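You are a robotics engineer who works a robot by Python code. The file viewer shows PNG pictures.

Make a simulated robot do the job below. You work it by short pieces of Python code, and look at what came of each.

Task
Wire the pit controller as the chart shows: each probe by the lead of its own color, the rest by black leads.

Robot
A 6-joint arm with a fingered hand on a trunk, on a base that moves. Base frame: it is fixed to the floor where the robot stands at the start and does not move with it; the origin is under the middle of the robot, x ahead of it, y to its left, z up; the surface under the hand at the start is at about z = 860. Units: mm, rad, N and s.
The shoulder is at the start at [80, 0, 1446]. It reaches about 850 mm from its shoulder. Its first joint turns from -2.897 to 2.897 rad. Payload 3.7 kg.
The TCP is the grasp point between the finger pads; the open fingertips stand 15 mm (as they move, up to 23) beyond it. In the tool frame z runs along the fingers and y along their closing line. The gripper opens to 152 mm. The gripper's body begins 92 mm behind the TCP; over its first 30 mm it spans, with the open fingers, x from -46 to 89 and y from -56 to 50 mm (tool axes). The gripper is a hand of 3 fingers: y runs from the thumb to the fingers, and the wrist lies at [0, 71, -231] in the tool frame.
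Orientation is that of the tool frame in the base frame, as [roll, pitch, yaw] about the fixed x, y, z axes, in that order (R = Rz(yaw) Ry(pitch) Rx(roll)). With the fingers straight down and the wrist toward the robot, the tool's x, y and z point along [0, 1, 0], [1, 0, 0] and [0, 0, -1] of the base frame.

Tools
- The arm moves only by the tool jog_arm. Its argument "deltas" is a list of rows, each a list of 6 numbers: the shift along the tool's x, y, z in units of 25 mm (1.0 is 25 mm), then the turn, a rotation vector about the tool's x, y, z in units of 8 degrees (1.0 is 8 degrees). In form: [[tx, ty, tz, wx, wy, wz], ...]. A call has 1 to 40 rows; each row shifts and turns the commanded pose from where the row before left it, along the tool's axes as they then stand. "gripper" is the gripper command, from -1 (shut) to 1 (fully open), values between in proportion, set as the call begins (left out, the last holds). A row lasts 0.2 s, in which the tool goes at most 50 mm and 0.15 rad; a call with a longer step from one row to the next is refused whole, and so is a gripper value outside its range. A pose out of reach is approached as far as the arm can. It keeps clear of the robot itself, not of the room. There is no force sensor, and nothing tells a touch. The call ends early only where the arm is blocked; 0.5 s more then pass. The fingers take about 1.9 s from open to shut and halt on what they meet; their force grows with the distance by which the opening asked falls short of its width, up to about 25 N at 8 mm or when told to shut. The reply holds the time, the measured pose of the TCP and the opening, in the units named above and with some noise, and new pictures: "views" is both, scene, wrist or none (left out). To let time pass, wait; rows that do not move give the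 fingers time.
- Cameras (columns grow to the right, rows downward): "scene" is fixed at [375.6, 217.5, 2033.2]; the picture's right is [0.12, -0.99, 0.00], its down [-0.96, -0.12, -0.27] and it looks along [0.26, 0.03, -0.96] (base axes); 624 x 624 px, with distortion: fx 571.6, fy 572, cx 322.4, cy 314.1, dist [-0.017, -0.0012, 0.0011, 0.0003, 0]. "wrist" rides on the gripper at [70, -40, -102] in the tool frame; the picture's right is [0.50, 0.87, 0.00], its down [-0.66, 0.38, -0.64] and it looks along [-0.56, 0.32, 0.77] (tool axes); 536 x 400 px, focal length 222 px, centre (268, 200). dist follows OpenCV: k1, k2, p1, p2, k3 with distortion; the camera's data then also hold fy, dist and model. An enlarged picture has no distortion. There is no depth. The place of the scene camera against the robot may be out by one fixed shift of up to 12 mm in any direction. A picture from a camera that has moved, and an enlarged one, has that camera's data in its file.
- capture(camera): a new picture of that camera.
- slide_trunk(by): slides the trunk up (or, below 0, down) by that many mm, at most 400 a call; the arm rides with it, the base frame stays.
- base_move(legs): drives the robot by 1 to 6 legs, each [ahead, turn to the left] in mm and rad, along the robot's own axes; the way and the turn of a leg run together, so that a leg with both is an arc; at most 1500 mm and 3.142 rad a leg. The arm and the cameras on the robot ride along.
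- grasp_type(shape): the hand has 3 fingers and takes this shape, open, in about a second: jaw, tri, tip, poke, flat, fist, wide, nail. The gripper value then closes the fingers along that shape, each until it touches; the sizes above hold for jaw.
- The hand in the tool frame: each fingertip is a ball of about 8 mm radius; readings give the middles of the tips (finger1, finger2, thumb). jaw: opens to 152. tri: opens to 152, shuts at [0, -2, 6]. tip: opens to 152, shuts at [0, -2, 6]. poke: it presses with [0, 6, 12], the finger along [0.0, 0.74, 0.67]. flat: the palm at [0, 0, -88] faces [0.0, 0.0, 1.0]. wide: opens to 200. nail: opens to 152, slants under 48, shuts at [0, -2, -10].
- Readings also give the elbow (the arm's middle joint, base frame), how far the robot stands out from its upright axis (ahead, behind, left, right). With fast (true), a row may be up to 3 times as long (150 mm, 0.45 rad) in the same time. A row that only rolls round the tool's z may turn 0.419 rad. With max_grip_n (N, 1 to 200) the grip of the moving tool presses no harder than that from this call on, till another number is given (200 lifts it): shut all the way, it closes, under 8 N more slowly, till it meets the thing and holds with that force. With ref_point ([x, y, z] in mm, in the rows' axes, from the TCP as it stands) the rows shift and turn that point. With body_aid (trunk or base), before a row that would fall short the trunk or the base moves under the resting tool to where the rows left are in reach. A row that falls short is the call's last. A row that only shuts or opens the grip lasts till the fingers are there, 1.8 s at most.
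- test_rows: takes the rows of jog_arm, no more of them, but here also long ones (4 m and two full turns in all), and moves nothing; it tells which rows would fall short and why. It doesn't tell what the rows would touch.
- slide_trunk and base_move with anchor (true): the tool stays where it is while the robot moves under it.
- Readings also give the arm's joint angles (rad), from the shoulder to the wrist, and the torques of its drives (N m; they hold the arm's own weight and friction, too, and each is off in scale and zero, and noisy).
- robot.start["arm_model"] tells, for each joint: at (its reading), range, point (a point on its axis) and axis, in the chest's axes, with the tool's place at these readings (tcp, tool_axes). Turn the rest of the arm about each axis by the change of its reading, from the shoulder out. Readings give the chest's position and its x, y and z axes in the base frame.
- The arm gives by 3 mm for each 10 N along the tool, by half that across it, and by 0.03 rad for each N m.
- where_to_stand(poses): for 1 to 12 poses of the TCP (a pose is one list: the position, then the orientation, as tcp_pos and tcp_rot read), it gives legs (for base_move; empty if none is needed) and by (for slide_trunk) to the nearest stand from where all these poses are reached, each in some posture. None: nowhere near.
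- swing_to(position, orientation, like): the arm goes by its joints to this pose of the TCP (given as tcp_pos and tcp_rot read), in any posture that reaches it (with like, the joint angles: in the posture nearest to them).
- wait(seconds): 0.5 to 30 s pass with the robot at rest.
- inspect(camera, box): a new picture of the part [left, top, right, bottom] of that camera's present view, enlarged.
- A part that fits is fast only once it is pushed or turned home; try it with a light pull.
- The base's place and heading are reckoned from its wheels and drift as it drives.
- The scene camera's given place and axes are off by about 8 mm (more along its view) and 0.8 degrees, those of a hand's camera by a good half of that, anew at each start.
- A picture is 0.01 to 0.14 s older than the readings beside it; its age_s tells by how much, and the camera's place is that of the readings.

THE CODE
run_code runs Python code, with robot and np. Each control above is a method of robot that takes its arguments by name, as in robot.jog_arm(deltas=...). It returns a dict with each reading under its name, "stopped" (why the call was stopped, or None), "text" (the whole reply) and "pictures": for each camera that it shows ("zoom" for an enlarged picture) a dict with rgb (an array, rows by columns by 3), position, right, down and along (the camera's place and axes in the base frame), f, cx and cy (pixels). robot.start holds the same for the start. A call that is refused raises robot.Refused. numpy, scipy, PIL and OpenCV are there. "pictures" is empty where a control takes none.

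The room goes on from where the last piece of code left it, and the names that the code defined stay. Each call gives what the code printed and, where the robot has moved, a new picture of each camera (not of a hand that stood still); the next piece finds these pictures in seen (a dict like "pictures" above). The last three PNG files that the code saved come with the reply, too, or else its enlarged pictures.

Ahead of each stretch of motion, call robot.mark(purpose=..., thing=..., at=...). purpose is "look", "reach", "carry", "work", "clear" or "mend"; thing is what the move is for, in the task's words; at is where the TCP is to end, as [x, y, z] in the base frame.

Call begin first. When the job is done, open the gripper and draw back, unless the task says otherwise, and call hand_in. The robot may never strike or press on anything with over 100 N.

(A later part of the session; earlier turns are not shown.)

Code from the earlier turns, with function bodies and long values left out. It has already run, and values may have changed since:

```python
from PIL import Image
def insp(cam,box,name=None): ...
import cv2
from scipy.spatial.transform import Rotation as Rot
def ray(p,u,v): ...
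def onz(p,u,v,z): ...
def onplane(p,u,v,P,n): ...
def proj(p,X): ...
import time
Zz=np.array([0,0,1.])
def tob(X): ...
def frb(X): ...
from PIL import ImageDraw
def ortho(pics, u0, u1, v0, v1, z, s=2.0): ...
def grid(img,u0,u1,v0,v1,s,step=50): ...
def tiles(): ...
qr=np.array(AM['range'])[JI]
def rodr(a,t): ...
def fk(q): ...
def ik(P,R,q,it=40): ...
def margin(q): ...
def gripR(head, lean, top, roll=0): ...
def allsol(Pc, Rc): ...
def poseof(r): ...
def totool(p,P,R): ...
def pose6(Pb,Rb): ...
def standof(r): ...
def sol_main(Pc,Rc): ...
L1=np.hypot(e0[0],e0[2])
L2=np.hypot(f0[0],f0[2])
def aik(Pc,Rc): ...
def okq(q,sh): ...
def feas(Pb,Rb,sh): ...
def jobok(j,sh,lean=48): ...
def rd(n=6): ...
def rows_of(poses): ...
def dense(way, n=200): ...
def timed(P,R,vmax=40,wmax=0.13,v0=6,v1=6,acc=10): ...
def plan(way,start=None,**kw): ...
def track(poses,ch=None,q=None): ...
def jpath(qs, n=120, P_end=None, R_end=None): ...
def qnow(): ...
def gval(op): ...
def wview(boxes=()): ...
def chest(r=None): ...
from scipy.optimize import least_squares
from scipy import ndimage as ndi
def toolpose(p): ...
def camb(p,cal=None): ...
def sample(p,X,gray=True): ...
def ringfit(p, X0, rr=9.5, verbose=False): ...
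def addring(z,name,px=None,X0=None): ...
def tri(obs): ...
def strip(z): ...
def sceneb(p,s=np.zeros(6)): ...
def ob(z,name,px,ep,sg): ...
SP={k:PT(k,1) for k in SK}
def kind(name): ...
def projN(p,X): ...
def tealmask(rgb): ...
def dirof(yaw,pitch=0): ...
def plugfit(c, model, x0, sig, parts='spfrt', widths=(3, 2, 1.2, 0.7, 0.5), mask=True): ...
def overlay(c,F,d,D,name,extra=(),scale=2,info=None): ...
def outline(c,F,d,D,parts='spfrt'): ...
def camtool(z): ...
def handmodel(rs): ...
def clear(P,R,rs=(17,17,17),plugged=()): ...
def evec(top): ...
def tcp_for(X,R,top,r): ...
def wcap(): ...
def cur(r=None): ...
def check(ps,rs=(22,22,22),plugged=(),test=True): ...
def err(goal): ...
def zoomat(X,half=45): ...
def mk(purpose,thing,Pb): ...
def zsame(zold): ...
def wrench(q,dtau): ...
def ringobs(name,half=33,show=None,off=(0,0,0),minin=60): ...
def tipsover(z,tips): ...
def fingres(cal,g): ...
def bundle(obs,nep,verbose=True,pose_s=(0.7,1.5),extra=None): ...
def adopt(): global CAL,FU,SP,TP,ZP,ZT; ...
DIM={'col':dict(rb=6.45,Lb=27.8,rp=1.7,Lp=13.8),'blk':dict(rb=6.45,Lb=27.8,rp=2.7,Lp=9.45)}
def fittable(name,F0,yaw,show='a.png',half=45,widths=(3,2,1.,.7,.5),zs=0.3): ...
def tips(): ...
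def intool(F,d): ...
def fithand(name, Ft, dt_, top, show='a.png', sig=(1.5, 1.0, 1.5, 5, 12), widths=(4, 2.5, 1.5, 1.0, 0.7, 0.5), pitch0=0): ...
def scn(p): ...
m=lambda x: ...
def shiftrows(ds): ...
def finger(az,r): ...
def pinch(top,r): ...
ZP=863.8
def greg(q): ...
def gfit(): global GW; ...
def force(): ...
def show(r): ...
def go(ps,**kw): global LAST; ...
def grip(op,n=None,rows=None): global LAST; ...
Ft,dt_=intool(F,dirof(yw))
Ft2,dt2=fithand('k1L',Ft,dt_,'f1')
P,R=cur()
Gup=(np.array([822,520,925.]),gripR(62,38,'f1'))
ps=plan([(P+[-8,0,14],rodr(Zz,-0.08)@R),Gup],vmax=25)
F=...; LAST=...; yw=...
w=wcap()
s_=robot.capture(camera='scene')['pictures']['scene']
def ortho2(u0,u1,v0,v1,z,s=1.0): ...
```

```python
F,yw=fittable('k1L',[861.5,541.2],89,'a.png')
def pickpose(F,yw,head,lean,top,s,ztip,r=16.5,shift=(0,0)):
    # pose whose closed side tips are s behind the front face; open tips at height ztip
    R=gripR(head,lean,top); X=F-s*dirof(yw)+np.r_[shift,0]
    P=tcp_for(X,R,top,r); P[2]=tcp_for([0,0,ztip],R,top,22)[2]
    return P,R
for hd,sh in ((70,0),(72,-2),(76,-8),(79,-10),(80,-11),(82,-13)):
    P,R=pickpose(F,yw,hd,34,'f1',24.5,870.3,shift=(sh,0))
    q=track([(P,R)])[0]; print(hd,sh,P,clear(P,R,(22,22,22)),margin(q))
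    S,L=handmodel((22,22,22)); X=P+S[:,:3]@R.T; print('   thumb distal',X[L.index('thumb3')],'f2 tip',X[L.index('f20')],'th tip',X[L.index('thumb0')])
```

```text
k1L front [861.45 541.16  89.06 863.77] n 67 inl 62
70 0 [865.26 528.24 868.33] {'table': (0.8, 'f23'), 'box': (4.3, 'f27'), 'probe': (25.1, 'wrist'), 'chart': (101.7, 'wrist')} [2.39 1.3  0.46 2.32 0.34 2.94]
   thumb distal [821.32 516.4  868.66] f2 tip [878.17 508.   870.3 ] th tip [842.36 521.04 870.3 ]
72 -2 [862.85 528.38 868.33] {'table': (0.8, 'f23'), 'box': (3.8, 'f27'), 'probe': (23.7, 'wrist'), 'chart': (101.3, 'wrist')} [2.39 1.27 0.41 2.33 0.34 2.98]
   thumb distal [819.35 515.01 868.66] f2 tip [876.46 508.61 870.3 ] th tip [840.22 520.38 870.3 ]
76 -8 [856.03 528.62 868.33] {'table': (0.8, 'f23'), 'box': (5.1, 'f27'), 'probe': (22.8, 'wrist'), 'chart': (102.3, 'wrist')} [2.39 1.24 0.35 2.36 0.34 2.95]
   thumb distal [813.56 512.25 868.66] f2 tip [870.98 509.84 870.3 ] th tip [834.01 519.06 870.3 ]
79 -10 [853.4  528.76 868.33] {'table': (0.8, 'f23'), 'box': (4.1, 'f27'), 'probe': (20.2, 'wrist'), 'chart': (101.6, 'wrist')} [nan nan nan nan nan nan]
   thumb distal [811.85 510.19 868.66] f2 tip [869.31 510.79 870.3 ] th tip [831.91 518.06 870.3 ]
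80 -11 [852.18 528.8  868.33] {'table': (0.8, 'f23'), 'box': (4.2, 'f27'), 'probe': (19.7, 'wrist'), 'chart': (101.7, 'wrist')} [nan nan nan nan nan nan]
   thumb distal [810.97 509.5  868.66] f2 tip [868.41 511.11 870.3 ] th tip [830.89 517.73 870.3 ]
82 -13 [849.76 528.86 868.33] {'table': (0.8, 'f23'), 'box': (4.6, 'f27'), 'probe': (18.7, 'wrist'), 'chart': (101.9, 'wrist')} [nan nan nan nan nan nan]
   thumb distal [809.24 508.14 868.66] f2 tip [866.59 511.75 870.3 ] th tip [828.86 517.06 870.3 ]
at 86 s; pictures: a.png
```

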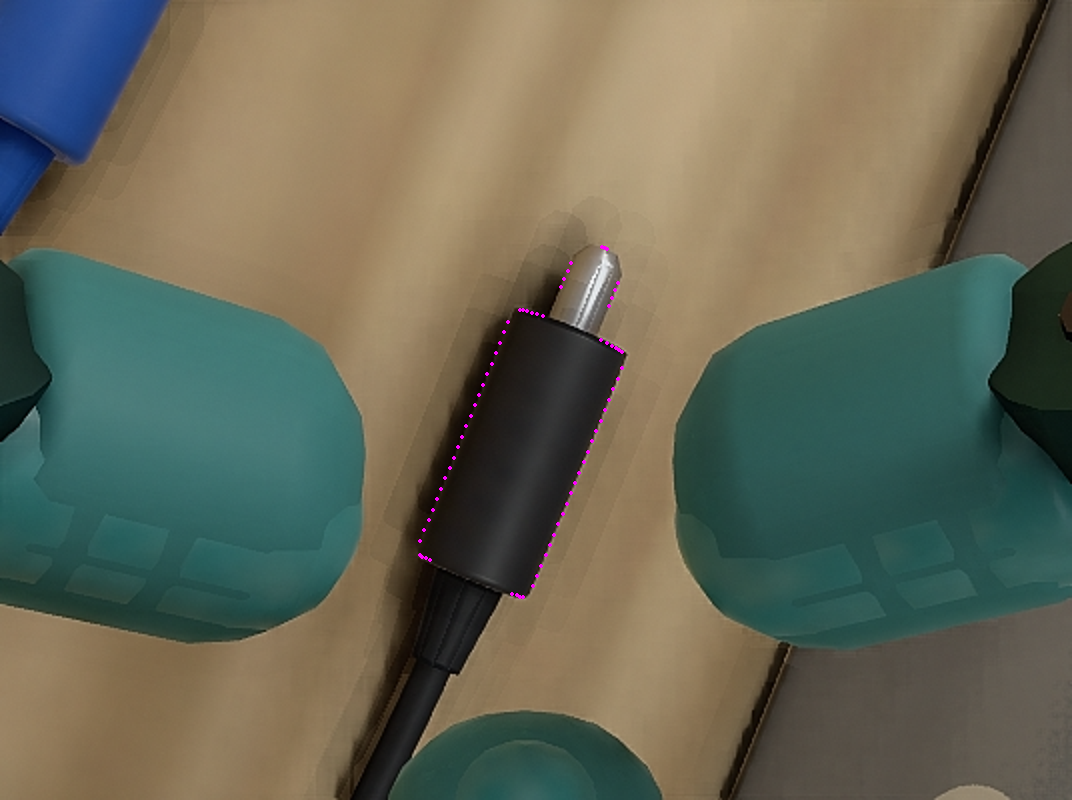

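```python
print(L1,L2,qr)
C,Rc=chest()
def inspose(name,lean,top='f1',back=0,roll=0,head=0):
    R=gripR(head,lean,top,roll); return tcp_for(SP[name]-[23+back,0,-4],R,top,16),R
cands={'k1L80':pickpose(F,yw,80,34,'f1',22.5,870.3,shift=(-11,0)),
 'redL':pickpose(np.array([856,296,ZP]),90,85,34,'f1',24,870.3),
 'k1R':pickpose(np.array([885,-38,ZP]),-90,-75,34,'f1',24,870.3,shift=(-25,0)),
 'blueL':pickpose(np.array([803,566,ZP]),82,80,34,'f1',24,870.3),
 'bALARM':inspose('bALARM',48),'bred':inspose('bred',48),'cALARM':inspose('cALARM',48),'c2':inspose('c2',48),'c2b':inspose('c2',40,back=40)}
for dz in (0,-25,-50):
    print('dz',dz)
    for k,(P,R) in cands.items():
        s=aik(Rc.T@(P-C-[0,0,dz]),Rc.T@R)
        print('  ',k,[(np.round(q,2).tolist(),round(float(margin(q).min()),2),round(float((C+Rc@fk(q)[2][2])[2]+dz))) for q in s if margin(q).min()>-0.1])
```

```text
343.2057981296713 263.95572479510975 [[-2.86  2.86]
 [-1.15  2.16]
 [ 0.03  2.57]
 [-2.86  2.86]
 [-2.01  0.96]
 [-3.    3.  ]]
dz 0
   k1L80 []
   redL []
   k1R [([0.31, 0.28, 1.56, 0.19, -1.25, 1.84], 0.75, 1043)]
   blueL [([-0.57, 0.71, 0.82, 0.53, -1.85, 0.08], 0.15, 1125)]
   bALARM [([-0.82, 0.63, 0.98, 0.17, -0.91, 1.53], 0.94, 1106)]
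   bred [([-0.49, 0.27, 1.58, 0.36, -1.23, 1.25], 0.78, 1042)]
   cALARM [([-0.07, 0.15, 1.75, 0.57, -1.45, 0.91], 0.55, 1029)]
   c2 [([0.24, 0.19, 1.7, 0.68, -1.62, 0.66], 0.39, 1032)]
   c2b [([0.25, 0.16, 1.81, 0.67, -1.8, 0.77], 0.21, 1030)]
dz -25
   k1L80 [([-0.48, 0.89, 0.56, 0.5, -1.82, -0.04], 0.19, 1147)]
   redL []
   k1R [([0.31, 0.29, 1.64, 0.18, -1.34, 1.86], 0.67, 1019)]
   blueL [([-0.57, 0.69, 0.95, 0.55, -1.95, 0.14], 0.06, 1096)]
   bALARM [([-0.82, 0.63, 1.08, 0.16, -1.0, 1.55], 1.0, 1080)]
   bred [([-0.49, 0.29, 1.65, 0.35, -1.31, 1.28], 0.7, 1019)]
   cALARM [([-0.07, 0.17, 1.83, 0.57, -1.53, 0.96], 0.48, 1006)]
   c2 [([0.24, 0.2, 1.78, 0.69, -1.69, 0.71], 0.32, 1009)]
   c2b [([0.25, 0.18, 1.88, 0.68, -1.87, 0.83], 0.14, 1007)]
dz -50
   k1L80 [([-0.48, 0.85, 0.73, 0.52, -1.94, 0.03], 0.07, 1112)]
   redL []
   k1R [([0.31, 0.31, 1.71, 0.18, -1.43, 1.87], 0.58, 997)]
   blueL [([-0.57, 0.69, 1.04, 0.58, -2.03, 0.2], -0.02, 1071)]
   bALARM [([-0.82, 0.63, 1.17, 0.15, -1.09, 1.57], 0.91, 1056)]
   bred [([-0.49, 0.31, 1.72, 0.35, -1.39, 1.31], 0.61, 996)]
   cALARM [([-0.07, 0.19, 1.89, 0.57, -1.61, 1.0], 0.4, 983)]
   c2 [([0.24, 0.23, 1.85, 0.7, -1.76, 0.77], 0.25, 986)]
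   c2b [([0.25, 0.21, 1.94, 0.7, -1.94, 0.89], 0.07, 985)]
at 86 s; pictures: none, as the robot has not moved
```

```python
Ph,Rh=pickpose(F,yw,70,34,'f1',20.5,872.0,shift=(1,0))
Pg,Rg=pickpose(F,yw,80,34,'f1',22.5,869.5,shift=(-11,0))
print(clear(Ph,Rh),clear(Ph,Rh,(22,22,22)))
mk('reach','black lead, left plug',Pg)
LAST=robot.slide_trunk(by=-20); show(LAST)
ps=plan([(Ph+[-2,0,12],Rh),(Ph,Rh)],vmax=20,v0=5,v1=3,acc=6)
check(ps)
```

```text
{'table': (3.9, 'f23'), 'box': (2.6, 'f27'), 'probe': (25.1, 'wrist'), 'chart': (103.7, 'wrist')} {'table': (2.5, 'f23'), 'box': (1.7, 'f27'), 'probe': (25.1, 'wrist'), 'chart': (103.7, 'wrist')}
t 86.8 P [821.83 519.62 905.86] open 25.8 r [20.9, 21.4, 22.3] tz [-9.8, -9.7, -9.7] F [0.2 0.3 0.4] stopped None
rows 6 clear {'table': (2.5, 'f23'), 'box': (1.7, 'f27'), 'probe': (25.1, 'wrist'), 'chart': (103.7, 'wrist')} margin [2.37 1.33 0.6  2.18 0.05 2.54] max dq 0.2 nan 0 elbow min z 1066 qend [-0.48  0.84  0.64  0.55 -1.76  0.13]
every row is in reach
at 87 s; pictures: scene, wrist
```

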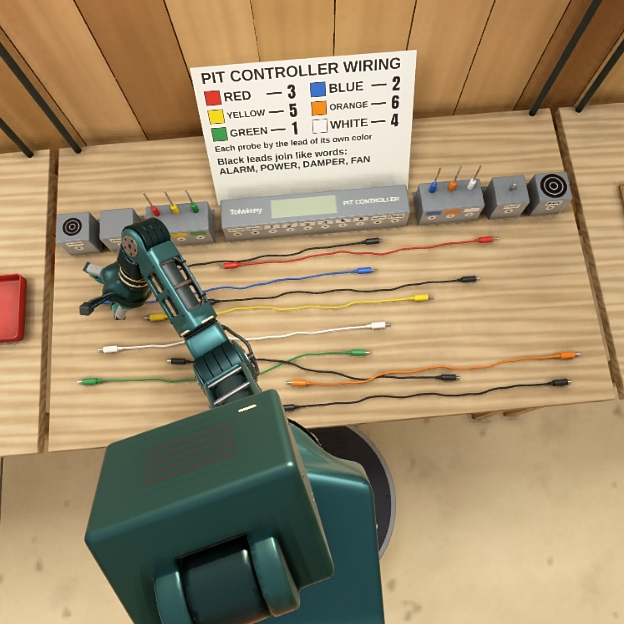

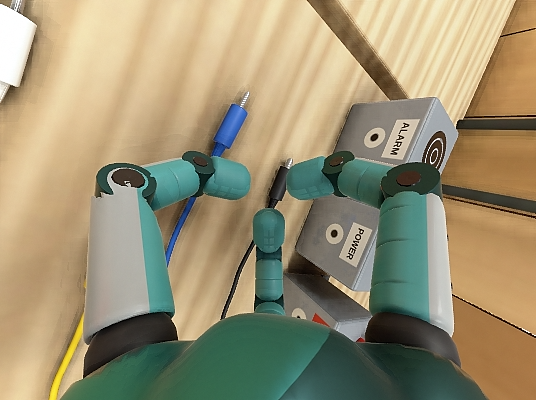

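```python
Ph,Rh=pickpose(F,yw,68.5,34,'f1',20.5,872.0,shift=(0.5,0))
ps=plan([(Ph+[-1,0,12],Rh),(Ph,Rh)],vmax=20,v0=5,v1=3,acc=6)
if check(ps): go(ps)
print(tips())
F1,yw1=fittable('k1L',F,yw,'a.png')
```

```text
rows 6 clear {'table': (2.5, 'f23'), 'box': (3.9, 'f27'), 'probe': (27.7, 'wrist'), 'chart': (105.6, 'wrist')} margin [2.37 1.35 0.65 2.18 0.06 2.54] max dq 0.19 nan 0 elbow min z 1066 qend [-0.48  0.81  0.68  0.56 -1.76  0.16]
every row is in reach
t 88.4 P [864.93 530.93 870.07] open 25.8 r [20.9, 21.4, 22.3] tz [-9.8, -9.7, -9.7] F [ 0.2 -0.5 -0.3] stopped None
  err [-1.19 -1.19  0.05] mrad [ 0.61 -5.28 -2.2 ] q [-0.48  0.8   0.72  0.56 -1.78  0.17]
[[868.72 542.07 889.88]
 [876.21 510.36 871.73]
 [841.38 525.18 872.19]]
k1L front [861.2  541.08  89.09 863.99] n 53 inl 50
at 88 s; pictures: scene, wrist, a.png
```

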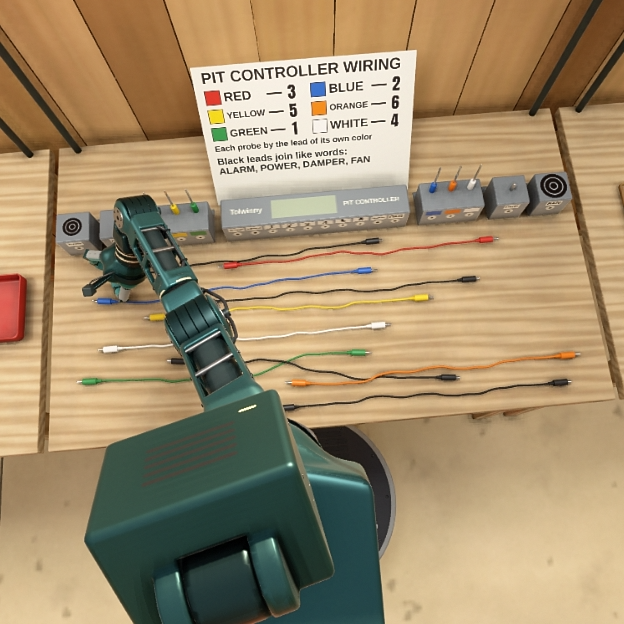

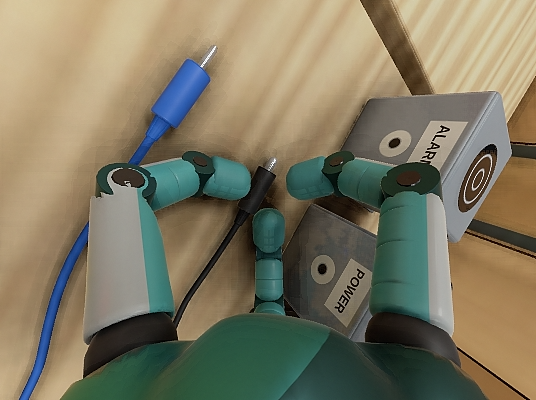

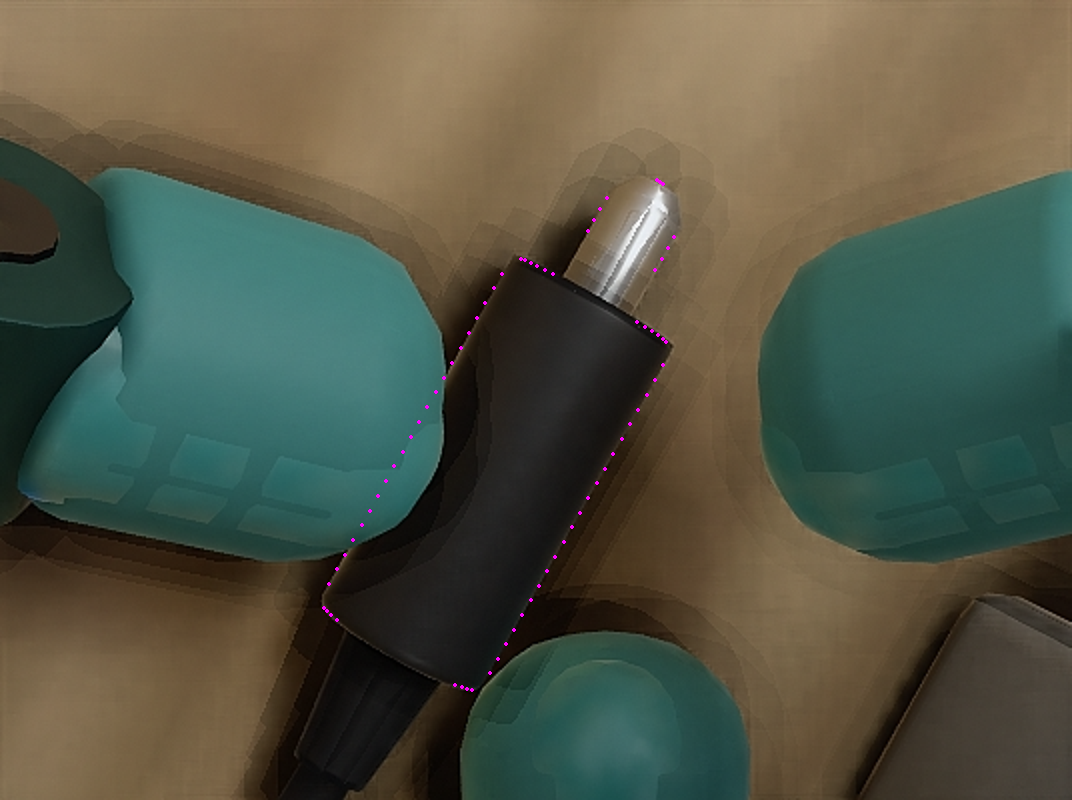

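```python
mk('reach','black lead, left plug',Pg)
W1=pickpose(F1,yw1,72.5,34,'f1',19.5,871.0,shift=(-2.5,0))
Pg,Rg=pickpose(F1,yw1,80,34,'f1',21.5,870.0,shift=(-11,0))
ps=plan([W1,(Pg,Rg)],vmax=10,v0=4,v1=3,acc=4)
if check(ps): go(ps)
print(tips())
F2,yw2=fittable('k1L',F1+[-7,0,0],yw1,'a.png')
```

```text
rows 3 clear {'table': (0.5, 'f23'), 'box': (2.6, 'f27'), 'probe': (19.7, 'wrist'), 'chart': (103.8, 'wrist')} margin [2.38 1.27 0.46 2.3  0.23 2.83] max dq 0.11 nan 0 elbow min z 1130 qend [-0.48  0.9   0.5   0.49 -1.78 -0.06]
every row is in reach
t 89.5 P [853.65 533.25 867.61] open 25.8 r [20.9, 21.8, 22.3] tz [-9.8, -10.5, -9.7] F [ 1.4 -0.9  3.1] stopped None
  err [ 1.65  1.53 -0.42] mrad [ 1.13 -0.13  1.12] q [-0.48  0.92  0.47  0.49 -1.76 -0.07]
[[855.2  544.94 887.4 ]
 [869.18 514.79 869.8 ]
 [831.77 522.85 869.84]]
k1L front [857.46 541.65  87.28 863.62] n 62 inl 59
at 89 s; pictures: scene, wrist, a.png
```

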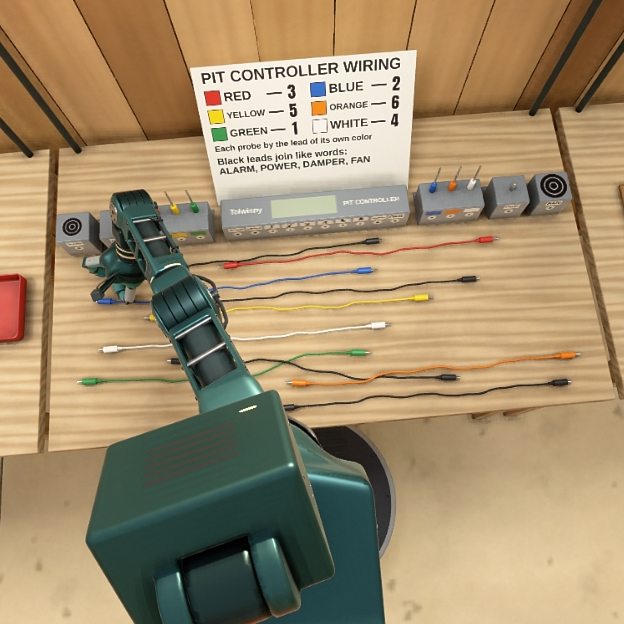

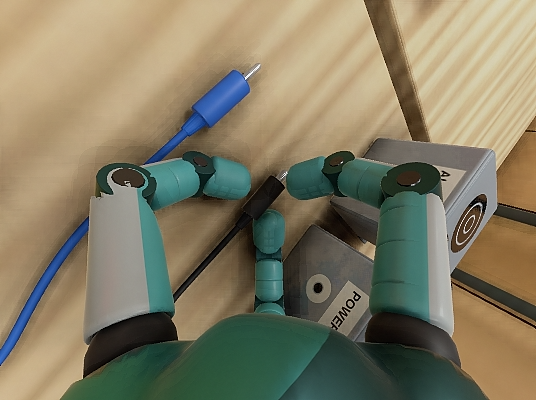

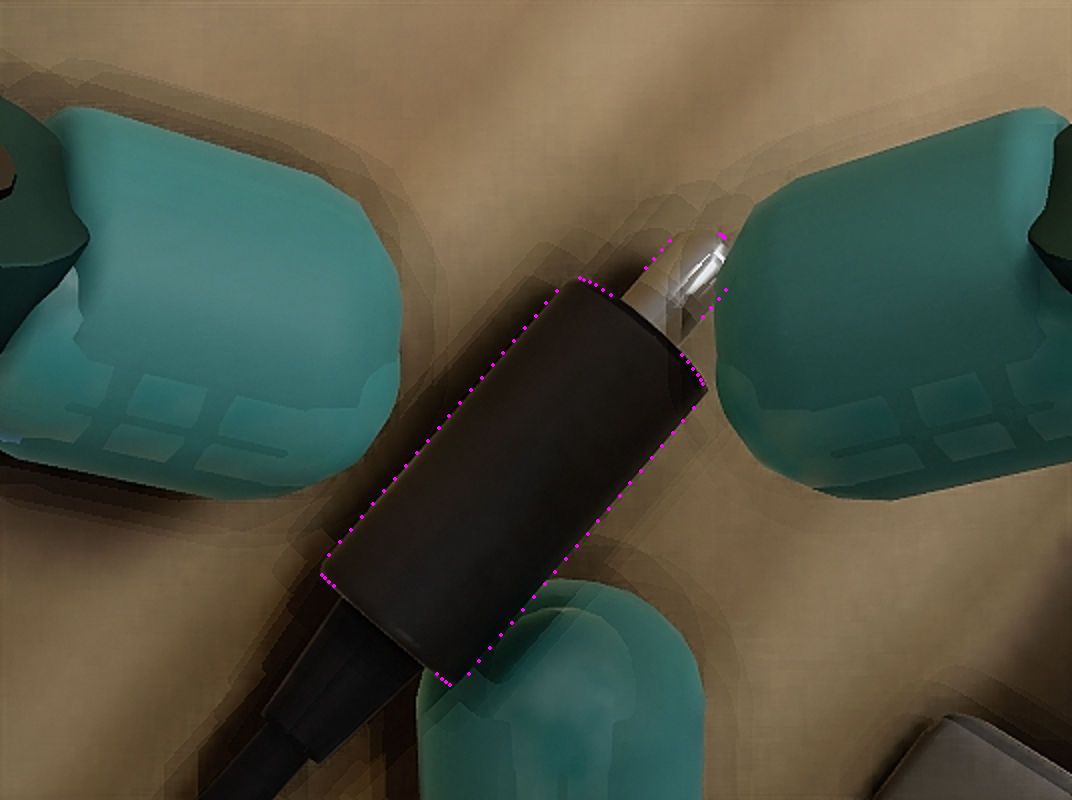

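```python
d=dirof(80)
grip(0,5,shiftrows([-0.4*d+[0.2,0,-0.5]]*4+[[0,0,0]]))
print(tips())
mk('carry','black lead, left plug',SP['bALARM']-[20,0,0])
P,R=cur()
Ft,dt_=R.T@(np.array([852.5,541.6,ZP])-P),R.T@dirof(86)
Ft,dt_=fithand('k1L',Ft,dt_,'f1','a.png',sig=(1.5,2,1,5,6))
```

```text
t 91.0 P [853.76 531.72 866.63] open 11.9 r [10.8, 14.7, 15.0] tz [-11.8, -10.8, -9.8] F [ 1.3 -0.2  4.2] stopped None
[[853.26 534.16 882.45]
 [864.08 517.46 871.38]
 [838.97 522.37 870.49]]
k1L in hand [-0.27 -1.4  -0.11  0.87  0.9 ] sd [0.11 0.42 0.58 0.91 1.11] n 28 inl 25 pinch from front 21.6 yaw 86.9 pitch 0.9
at 91 s; pictures: scene, wrist, a.png
```

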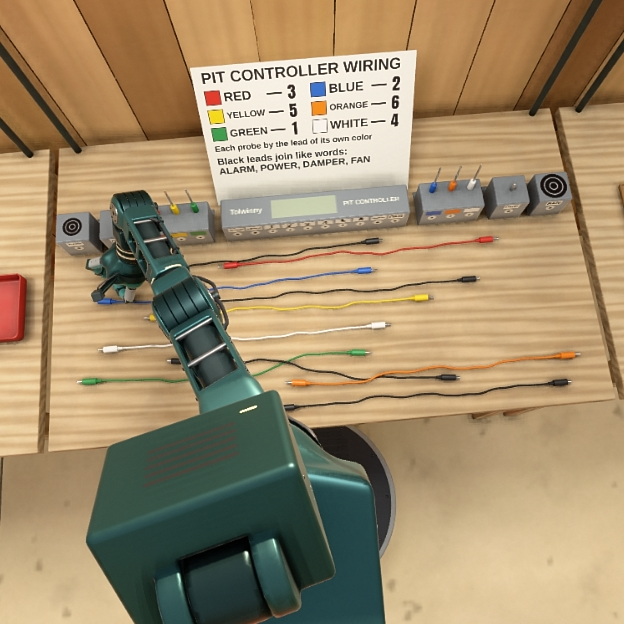

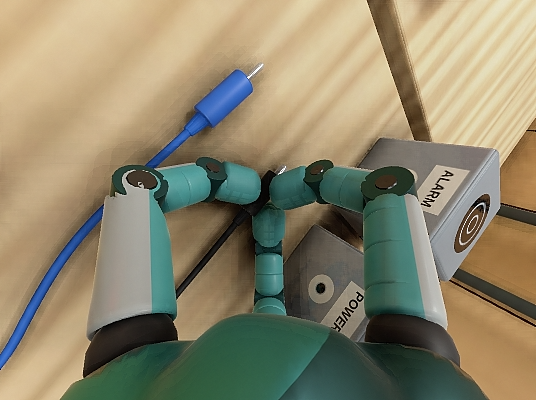

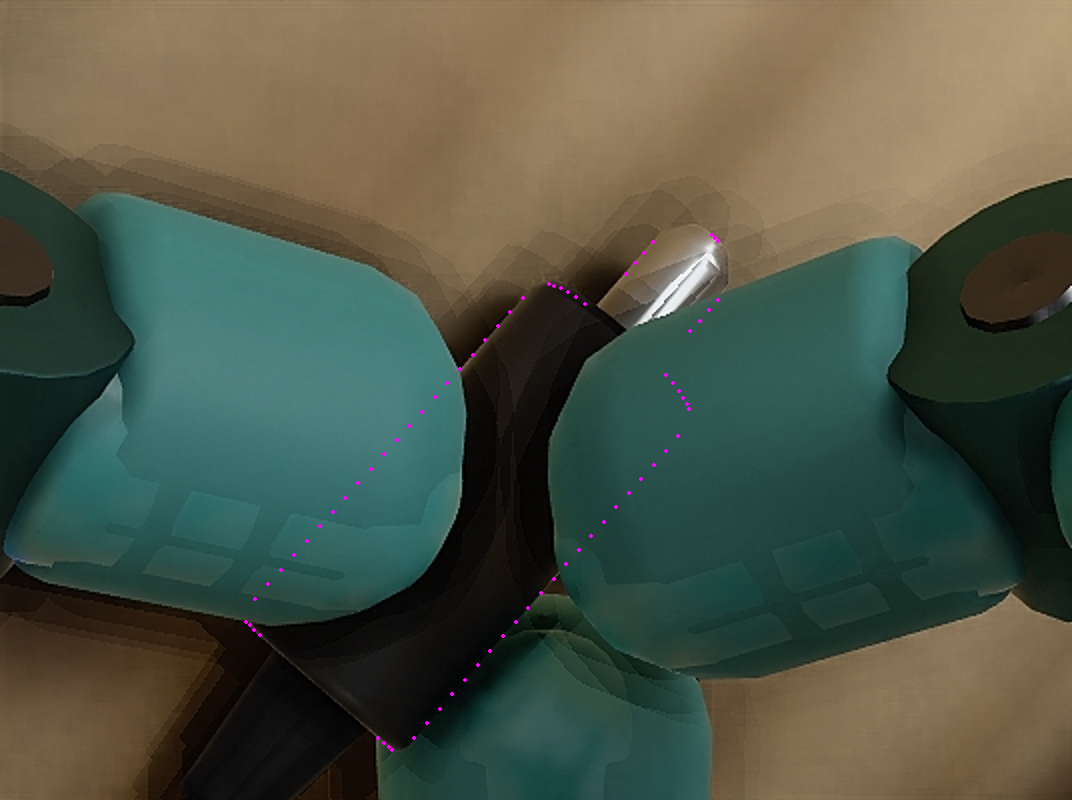

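```python
P,R=cur()
ps=plan([(P+[-1,0,10],R),(P+[-10,6,30],gripR(66,37,'f1'))],vmax=14,v0=5,v1=6,acc=4)
if check(ps,(11,15,15)): go(ps)
Ft1,dt1=fithand('k1L',Ft,dt_,'f1','a.png',sig=(1.5,1,1,4,6)); print(Ft1,dt1)
```

```text
rows 5 clear {'table': (1.0, 'thumb3'), 'box': (5.2, 'f27'), 'probe': (17.5, 'wrist'), 'chart': (102.6, 'wrist')} margin [2.36 1.24 0.4  2.23 0.09 2.67] max dq 0.22 nan 0 elbow min z 1095 qend [-0.5   0.66  1.08  0.63 -1.89  0.33]
every row is in reach
t 92.5 P [842.94 536.96 895.08] open 10.6 r [11.5, 14.7, 15.0] tz [-10.3, -10.8, -9.8] F [-0.4  0.   0.5] stopped None
  err [-0.78 -0.81 -1.87] mrad [-2.85  6.9  -1.13] q [-0.5   0.66  1.08  0.64 -1.9   0.34]
k1L in hand [ 0.81 -0.37 -0.13 -3.11 -7.07] sd [0.11 0.31 0.42 0.72 1.  ] n 27 inl 27 pinch from front 22.2 yaw 69.7 pitch -3.5
[ 4.85  2.35 10.23] [0.69 0.32 0.64]
at 93 s; pictures: scene, wrist, a.png
```

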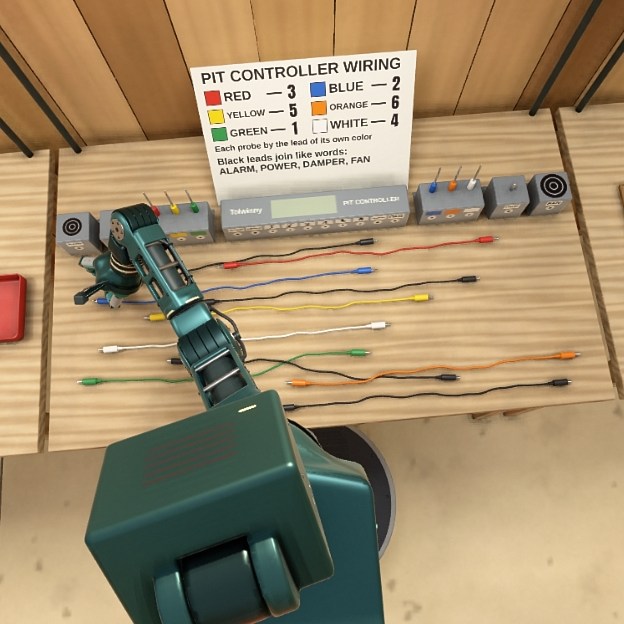

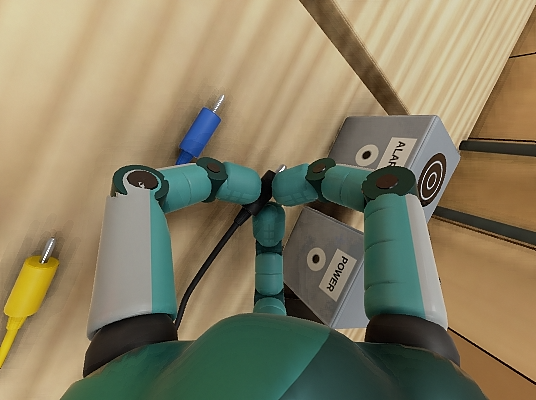

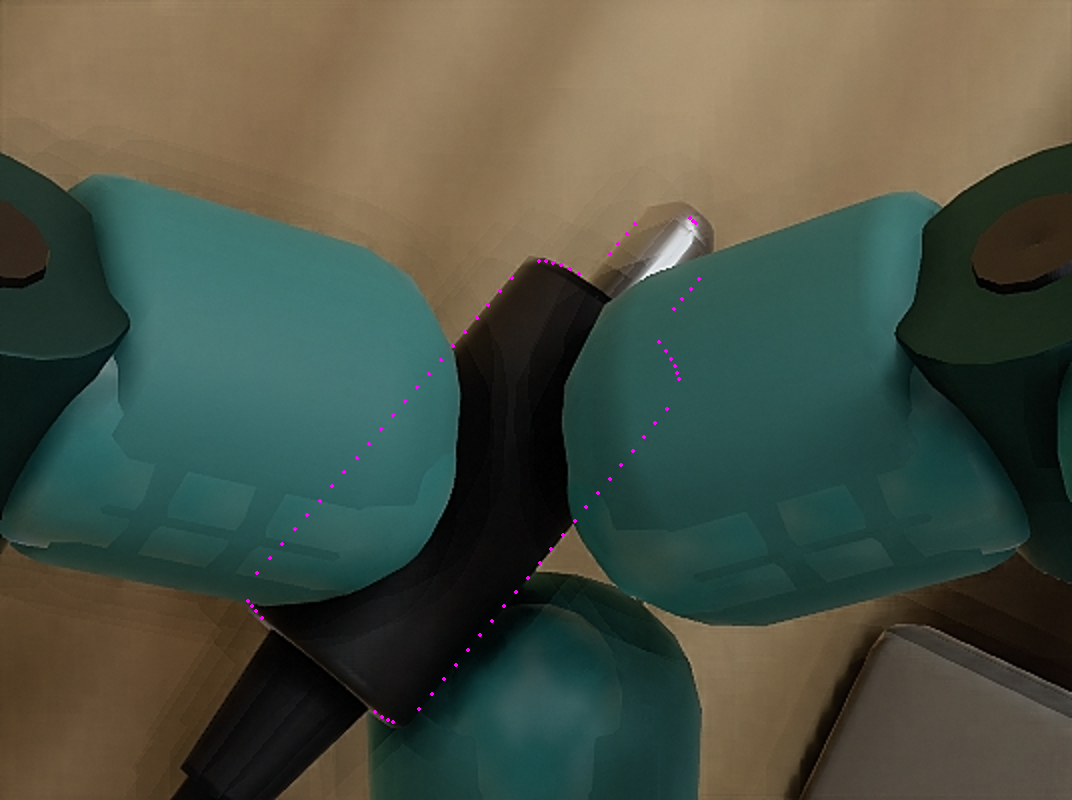

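```python
def handfor(Ft,dt,front,pitch=0,yaw=0,roll=0,top='f1'):
    # hand pose that puts the plug's front face centre at front, pointing along yaw/pitch
    d=dirof(yaw,pitch); up=np.cross(d,np.cross(Zz,d)); up=rodr(d,np.radians(roll))@(up/np.linalg.norm(up))
    e=evec(top); lt=np.cross([0,0,1.],e); ut=np.cross(dt,lt); ut/=np.linalg.norm(ut)
    if ut@e<0: ut=-ut
    R=np.stack([d,up,np.cross(d,up)],1)@np.stack([dt,ut,np.cross(dt,ut)],1).T
    return np.array(front,float)-R@Ft,R
def leanof(R): return round(float(np.degrees(np.arccos(-R[2,2]))),1)
d8=dirof(0,8)
Pa,Ra=handfor(Ft1,dt1,SP['bALARM']-(9.45+16)*d8+[0,0,2],8)
print(Pa,leanof(Ra),clear(Pa,Ra,(11,15,15)))
P,R=cur()
ps=plan([(np.array([842,570,903.]),gripR(32,44,'f1')),(Pa+[-12,-1,1],Ra@Rot.from_rotvec([0,0,0]).as_matrix()),(Pa,Ra)],vmax=30,v0=6,v1=4,acc=6)
mk('carry','black lead, left plug',Pa)
if check(ps,(11,15,15)): go(ps,max_grip_n=18)
Ft2,dt2=fithand('k1L',Ft1,dt1,'f1','a.png',sig=(1.5,1,1,4,6)); print(Ft2,dt2)
X=ringobs('bALARM',show='b.png')
```

```text
[875.78 594.96 898.34] 48.2 {'table': (26.7, 'f23'), 'box': (16.4, 'f13'), 'probe': (165.5, 'f23'), 'chart': (289.7, 'f25')}
rows 14 clear {'table': (26.7, 'f23'), 'box': (16.4, 'f13'), 'probe': (64.7, 'wrist'), 'chart': (126.3, 'wrist')} margin [1.97 1.51 1.04 2.2  0.12 1.29] max dq 0.15 nan 0 elbow min z 1047 qend [-0.88  0.57  1.15  0.07 -0.99  1.69]
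every row is in reach
t 95.8 P [874.94 597.03 900.79] open 10.3 r [10.5, 14.7, 13.6] tz [-10.9, -10.8, -11.3] F [ 3.6  2.4 -2.5] stopped None
  err [-0.84  2.06  2.45] mrad [-0.15  2.43  2.87] q [-0.88  0.57  1.16  0.07 -1.    1.69]
k1L in hand [  2.64  -0.65   0.85  -3.76 -10.58] sd [0.21 0.55 0.82 1.1  1.18] n 20 inl 14 pinch from front 25.8 yaw -3.5 pitch -2.7
[ 3.11  3.85 14.68] [0.55 0.32 0.78]
bALARM off [ 0.   -3.38 -0.84] r 9.236 inl 120
at 96 s; pictures: scene, wrist, a.png, b.png
```

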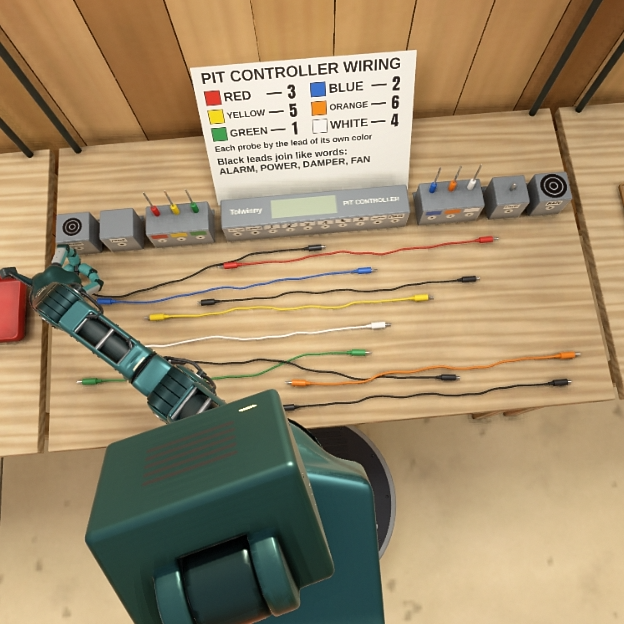

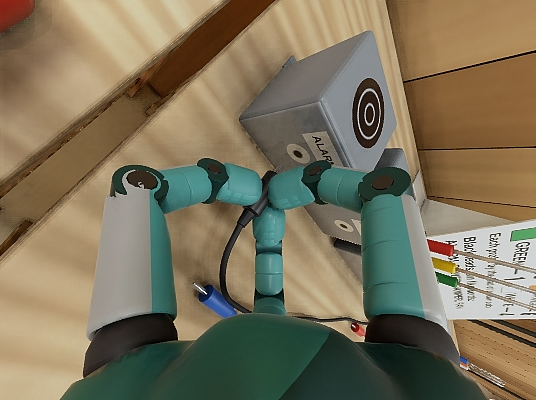

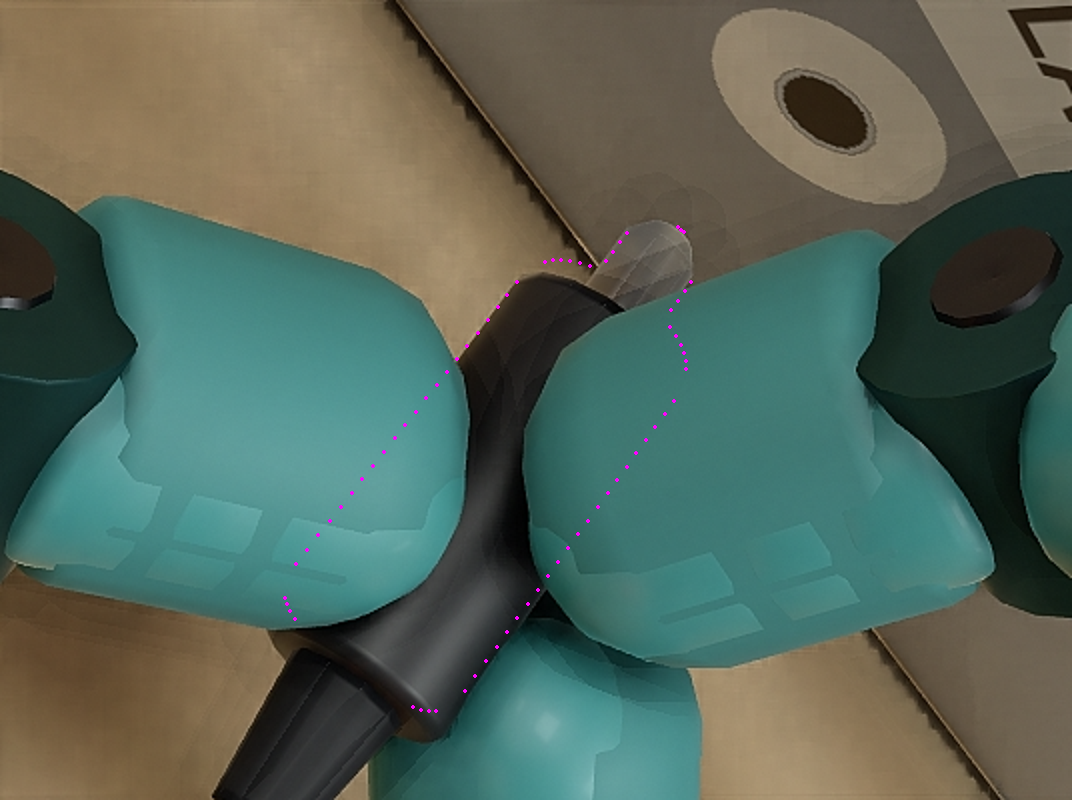

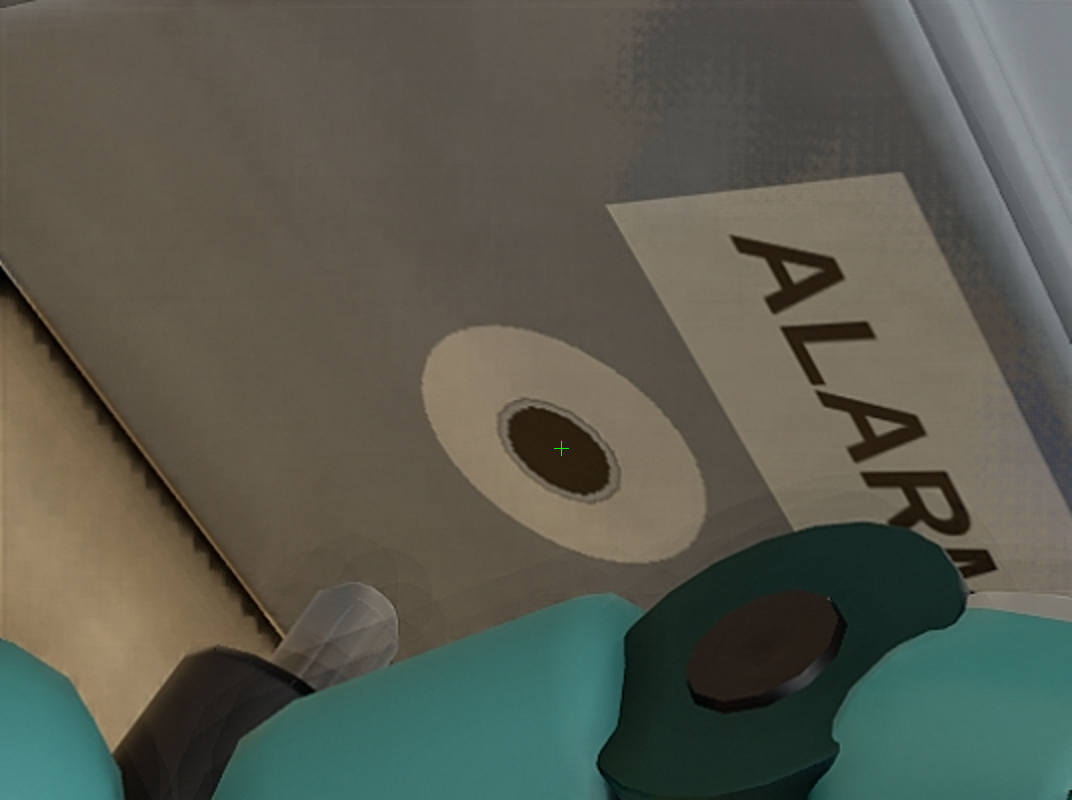

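```python
P,R=cur(); zc=zoomat(P+R@Ft1-10*(R@dt1),42); cz=camb(zc); Image.fromarray(zc['rgb']).save('a0.png')
print(zc['rgb'].shape, zc['f'])
sc=scn(insp('scene',[0,0,624,624])); q=proj(sc,P); zs_=insp('scene',[int(q[0])-40,int(q[1])-30,int(q[0])+40,int(q[1])+50],'b.png')
overlay(cz,P+R@Ft1,R@dt1,DIM['blk'],'a.png',extra=list(tips()))
print(LAST['fingertips'])
```

```text
(400, 536, 3) 1059.7
[[9.0, 5.5, -10.9], [-12.8, 7.2, -10.8], [-0.4, -13.6, -11.3]]
at 96 s; pictures: a0.png, b.png, a.png
```

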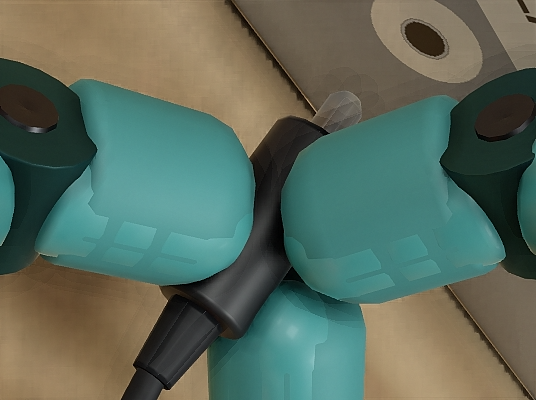

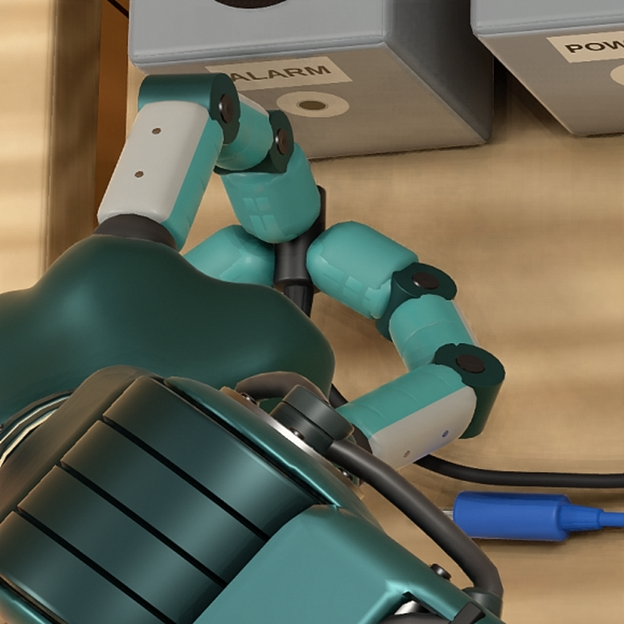

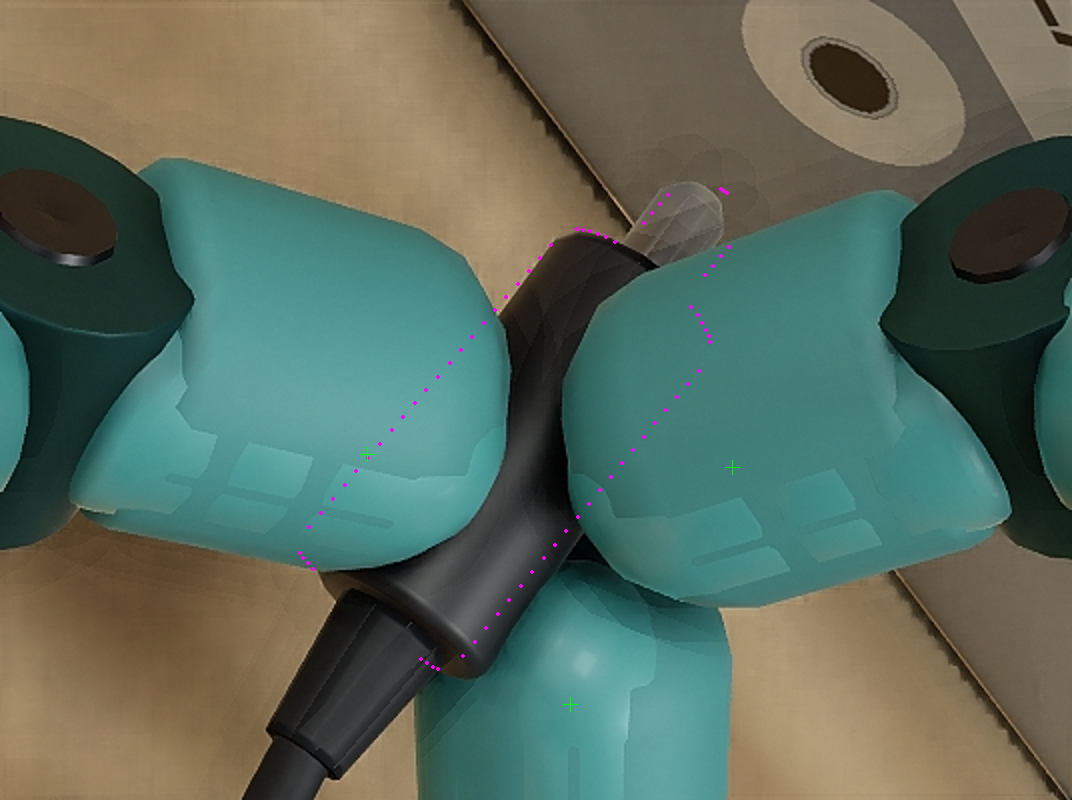

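```python
REL=dict(r0=4.25,r1=2.9,L=9.8)
def outline2(c,F,d,D,rel=None):
    rel=rel or REL
    w=c['position']-F; wp=w-(w@d)*d; L=np.linalg.norm(wp); a=wp/L; b=np.cross(d,a); P=[];N=[];T=[]
    def side(rs,ss,tag):
        for sg in (1,-1):
            for r,s in zip(rs,ss):
                ca=r/L; n=ca*a+sg*np.sqrt(1-ca*ca)*b; P.append(F+s*d+r*n);N.append(n);T.append(tag)
    side([D['rb']]*22,np.linspace(-D['Lb']+1.8,-1.3,22),'s')
    side([D['rp']]*5,np.linspace(3.5,D['Lp']-D['rp'],5),'p')
    tt=np.linspace(0.3,0.9,8); side(rel['r0']+(rel['r1']-rel['r0'])*tt,-D['Lb']-rel['L']*tt,'l')
    rr=D['rb']-0.3; sgn=1 if w@d<0 else -1
    for t in np.r_[np.linspace(-1.25,-0.1,8),np.linspace(0.1,1.25,8)]:
        n=sgn*np.cos(t)*a+np.sin(t)*b; P.append(F+rr*n-0.1*d);N.append(d+0.3*np.sin(t)*b);T.append('f')
    sgn=-1 if w@d<-D['Lb'] else 1
    for t in np.r_[np.linspace(-1.35,-0.95,4),np.linspace(0.95,1.35,4)]:
        n=sgn*np.cos(t)*a+np.sin(t)*b; P.append(F+rr*n-(D['Lb']-0.2)*d);N.append(-d+0.3*np.sin(t)*b);T.append('r')
    Ct=F+(D['Lp']-D['rp'])*d; v=Ct-c['position']; v/=np.linalg.norm(v); dp=d-(d@v)*v; dp/=np.linalg.norm(dp)
    for t in np.linspace(-1.2,1.2,7):
        n=np.cos(t)*dp+np.sin(t)*b; P.append(Ct+D['rp']*n);N.append(n);T.append('t')
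    return np.array(P),np.array(N),np.array(T)
def fingercaps(P,R):
    out=[]
    for t,nm in zip(LAST['fingertips'],('f1','f2','thumb')):
        t=np.array(t); er=evec(nm); out.append((P+R@(t-1*er),P+R@(t+21*er-[0,0,5])))
    return out
def occluded(c,X,caps,r=9.0):
    o=c['position']; occ=np.zeros(len(X),bool); D=X-o; Ln=np.linalg.norm(D,axis=1); D=D/Ln[:,None]
    for A,B in caps:
        for t in np.linspace(0,1,6):
            S=A+(B-A)*t-o; al=D@S; occ|=(np.linalg.norm(S-al[:,None]*D,axis=1)<r)&(al<Ln-1)
    return occ
def prep(c):
    h=cv2.cvtColor(c['rgb'],cv2.COLOR_RGB2HSV); m=(h[...,0]>=76)&(h[...,0]<=96)&(h[...,1]>60)&(h[...,2]>25)
    return dict(c,im=cv2.GaussianBlur(np.sqrt(c['rgb'].astype(np.float32)/255),(0,0),0.8),teal=ndi.binary_opening(m,iterations=2))
def edgeobs(c,F,d,D,wmm,caps,skip=''):
    P,N,T=outline2(c,F,d,D); q=projN(c,P); n=projN(c,P+0.1*N)-q; n/=np.linalg.norm(n,axis=1)[:,None]
    ppm=c['f']/((F-c['position'])@c['along']); ts=np.linspace(-wmm*ppm,wmm*ppm,61); H,Wd=c['teal'].shape
    S=q[:,None,:]+ts[None,:,None]*n[:,None,:]
    V=cv2.remap(c['im'],(S[...,0]-.5).astype(np.float32),(S[...,1]-.5).astype(np.float32),cv2.INTER_LINEAR,borderMode=cv2.BORDER_REPLICATE)
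    G0=np.linalg.norm(np.gradient(V,ts,axis=1),axis=2); G=np.sqrt(G0)*np.exp(-0.5*(ts/(wmm*ppm))**2)
    k=G.argmax(1); E=S[np.arange(len(k)),k]; I=E-n*max(2.5,0.4*ppm)
    ok=(k>0)&(k<60)&(E[:,0]>2)&(E[:,0]<Wd-2)&(E[:,1]>2)&(E[:,1]<H-2)&(G0[np.arange(len(k)),k]>0.008)
    ok&=~c['teal'][np.clip(I[:,1].astype(int),0,H-1),np.clip(I[:,0].astype(int),0,Wd-1)]
    ok&=~occluded(c,P,caps)&~np.isin(T,list(skip))
    return E,n,ok,ppm
def jointfit(cams,model,x0,sig,caps,widths=(2.5,1.5,1.,.6,.4),start=None,wts=(0.15,0.25),skip=('','')):
    x0=np.array(x0,float); sig=np.array(sig,float); x=x0.copy() if start is None else np.array(start,float)
    for wmm in widths:
        ob=[edgeobs(c,*model(x,i),max(wmm,0.4+0.3*i),caps,skip[i]) for i,c in enumerate(cams)]
        def res(x):
            out=[]
            for i,(c,(E,n,ok,ppm)) in enumerate(zip(cams,ob)):
                r=((projN(c,outline2(c,*model(x,i))[0])-E)*n).sum(1)[ok]/ppm/wts[i]; fs=max(1,wmm*2)
                out.append(np.sign(r)*fs*np.sqrt(np.log1p((r/fs)**2)))
            return np.concatenate(out+[(x-x0)/sig])
        s=least_squares(res,x,x_scale=sig,max_nfev=12); x=s.x
    r=s.fun[:-len(x)]; n0=ob[0][2].sum()
    return x,dict(n=[int(o[2].sum()) for o in ob],inl=[int((np.abs(r[:n0])<1).sum()),int((np.abs(r[n0:])<1).sum())],sd=np.sqrt(np.diag(np.linalg.inv(s.jac.T@s.jac))),ob=ob,score=float(np.exp(-0.5*r**2).sum()-0.5*(s.fun[-len(x):]**2).sum()))
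def drawfit(c,F,d,D,ob=None,crop=None,scale=2,extra=()):
    im=Image.fromarray(c['rgb']).resize((c['rgb'].shape[1]*scale,c['rgb'].shape[0]*scale),Image.BICUBIC); dr=ImageDraw.Draw(im)
    for j,q in enumerate(projN(c,outline2(c,F,d,D)[0])*scale):
        good=ob is None or ob[2][j]; r=1.6 if good else 0.7; dr.ellipse([q[0]-r,q[1]-r,q[0]+r,q[1]+r],fill=(255,0,255) if good else (255,255,0))
    for X in extra:
        q=proj(c,X)*scale; dr.line([q[0]-7,q[1],q[0]+7,q[1]],fill=(0,255,0));dr.line([q[0],q[1]-7,q[0],q[1]+7],fill=(0,255,0))
    if crop:
        q=proj(c,F-8*d)*scale; im=im.crop((int(q[0]-crop[0]/2),int(q[1]-crop[1]/2),int(q[0]+crop[0]/2),int(q[1]+crop[1]/2)))
    return im
def side_by_side(ims,name):
    W=sum(i.width for i in ims);H=max(i.height for i in ims); o=Image.new('RGB',(W,H));x=0
    for i in ims: o.paste(i,(x,0)); x+=i.width
    o.save(name)
def scenezoom(X,half=40):
    sc=SCN0; q=proj(sc,X); l=int(np.clip(q[0]-half,0,624-2*half)); t=int(np.clip(q[1]-half,0,624-2*half))
    return scn(insp('scene',[l,t,l+2*half,t+2*half]))
SCN0=sc
def held(name,Ft,dt_,top,sig=(2,0.6,1.5,5,8),show='a.png',nstart=6,usescene=True,skip=('',''),half=44):
    P,R=cur(); F0=P+R@Ft; d0=R@dt_; T=tips(); caps=fingercaps(P,R)
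    side=[T[i] for i,nm in enumerate(('f1','f2','thumb')) if nm!=top]; pc=np.mean(side,0)
    lat=side[0]-side[1]; lat-=(lat@d0)*d0; lat/=np.linalg.norm(lat)
    if lat@np.cross(Zz,d0)<0: lat=-lat
    up=np.cross(d0,lat); s=(F0-pc)@d0; A=F0-s*d0; A-=((A-pc)@lat)*lat
    cams=[prep(camb(zoomat(F0-8*d0,half)))]+([prep(scenezoom(F0))] if usescene else [])
    def m(x,i=0):
        y,p=np.radians(x[3]),np.radians(x[4]); d=np.cos(p)*(np.cos(y)*d0+np.sin(y)*lat)+np.sin(p)*up
        return A+x[1]*lat+x[2]*up+(s+x[0])*d+(np.r_[x[5:7],0] if i else 0),d,DIM[kind(name)]
    sg=np.r_[sig,2,2]; rng=np.random.default_rng(0); best=None
    for k in range(nstart):
        x,info=jointfit(cams,m,np.zeros(7),sg,caps,start=None if k==0 else rng.normal(size=7)*sg*0.6,skip=skip)
        if best is None or info['score']>best[1]['score']: best=(x,info)
    x,info=best; F,d,D=m(x)
    print(name,'held',x,'sd',info['sd'],'n',info['n'],'inl',info['inl'],'| s',round(s+x[0],1),'axis off tips',round((F-pc)@up-(s+x[0])*(d@up),1),'yaw',round(np.degrees(np.arctan2(d[1],d[0])),1),'pitch',round(np.degrees(np.arcsin(d[2])),1),'th_rel',round(np.degrees(np.arcsin((R.T@d)[2])),1))
    if show: side_by_side([drawfit(c,*m(x,i),ob=info['ob'][i],crop=(700,760) if i==0 else (500,760)) for i,c in enumerate(cams)],show)
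    global HELD; HELD=dict(x=x,cams=cams,F=F,d=d,P=P,R=R)
    return R.T@(F-P),R.T@d
t0=time.time(); Ft2,dt2=held('k1L',Ft1,dt1,'f1'); print(Ft2,dt2,time.time()-t0)
```

```text
k1L held [ 1.25 -0.94  2.55  5.03  0.76 -1.62 -2.  ] sd [0.14 0.23 0.32 0.18 0.26 0.18 0.34] n [54, 37] inl [44, 31] | s 24.7 axis off tips -5.5 yaw 5.2 pitch 8.7 th_rel 38.8
[8.18 1.92 8.66] [0.74 0.25 0.63] 5.6920061111450195
at 96 s; pictures: a.png
```

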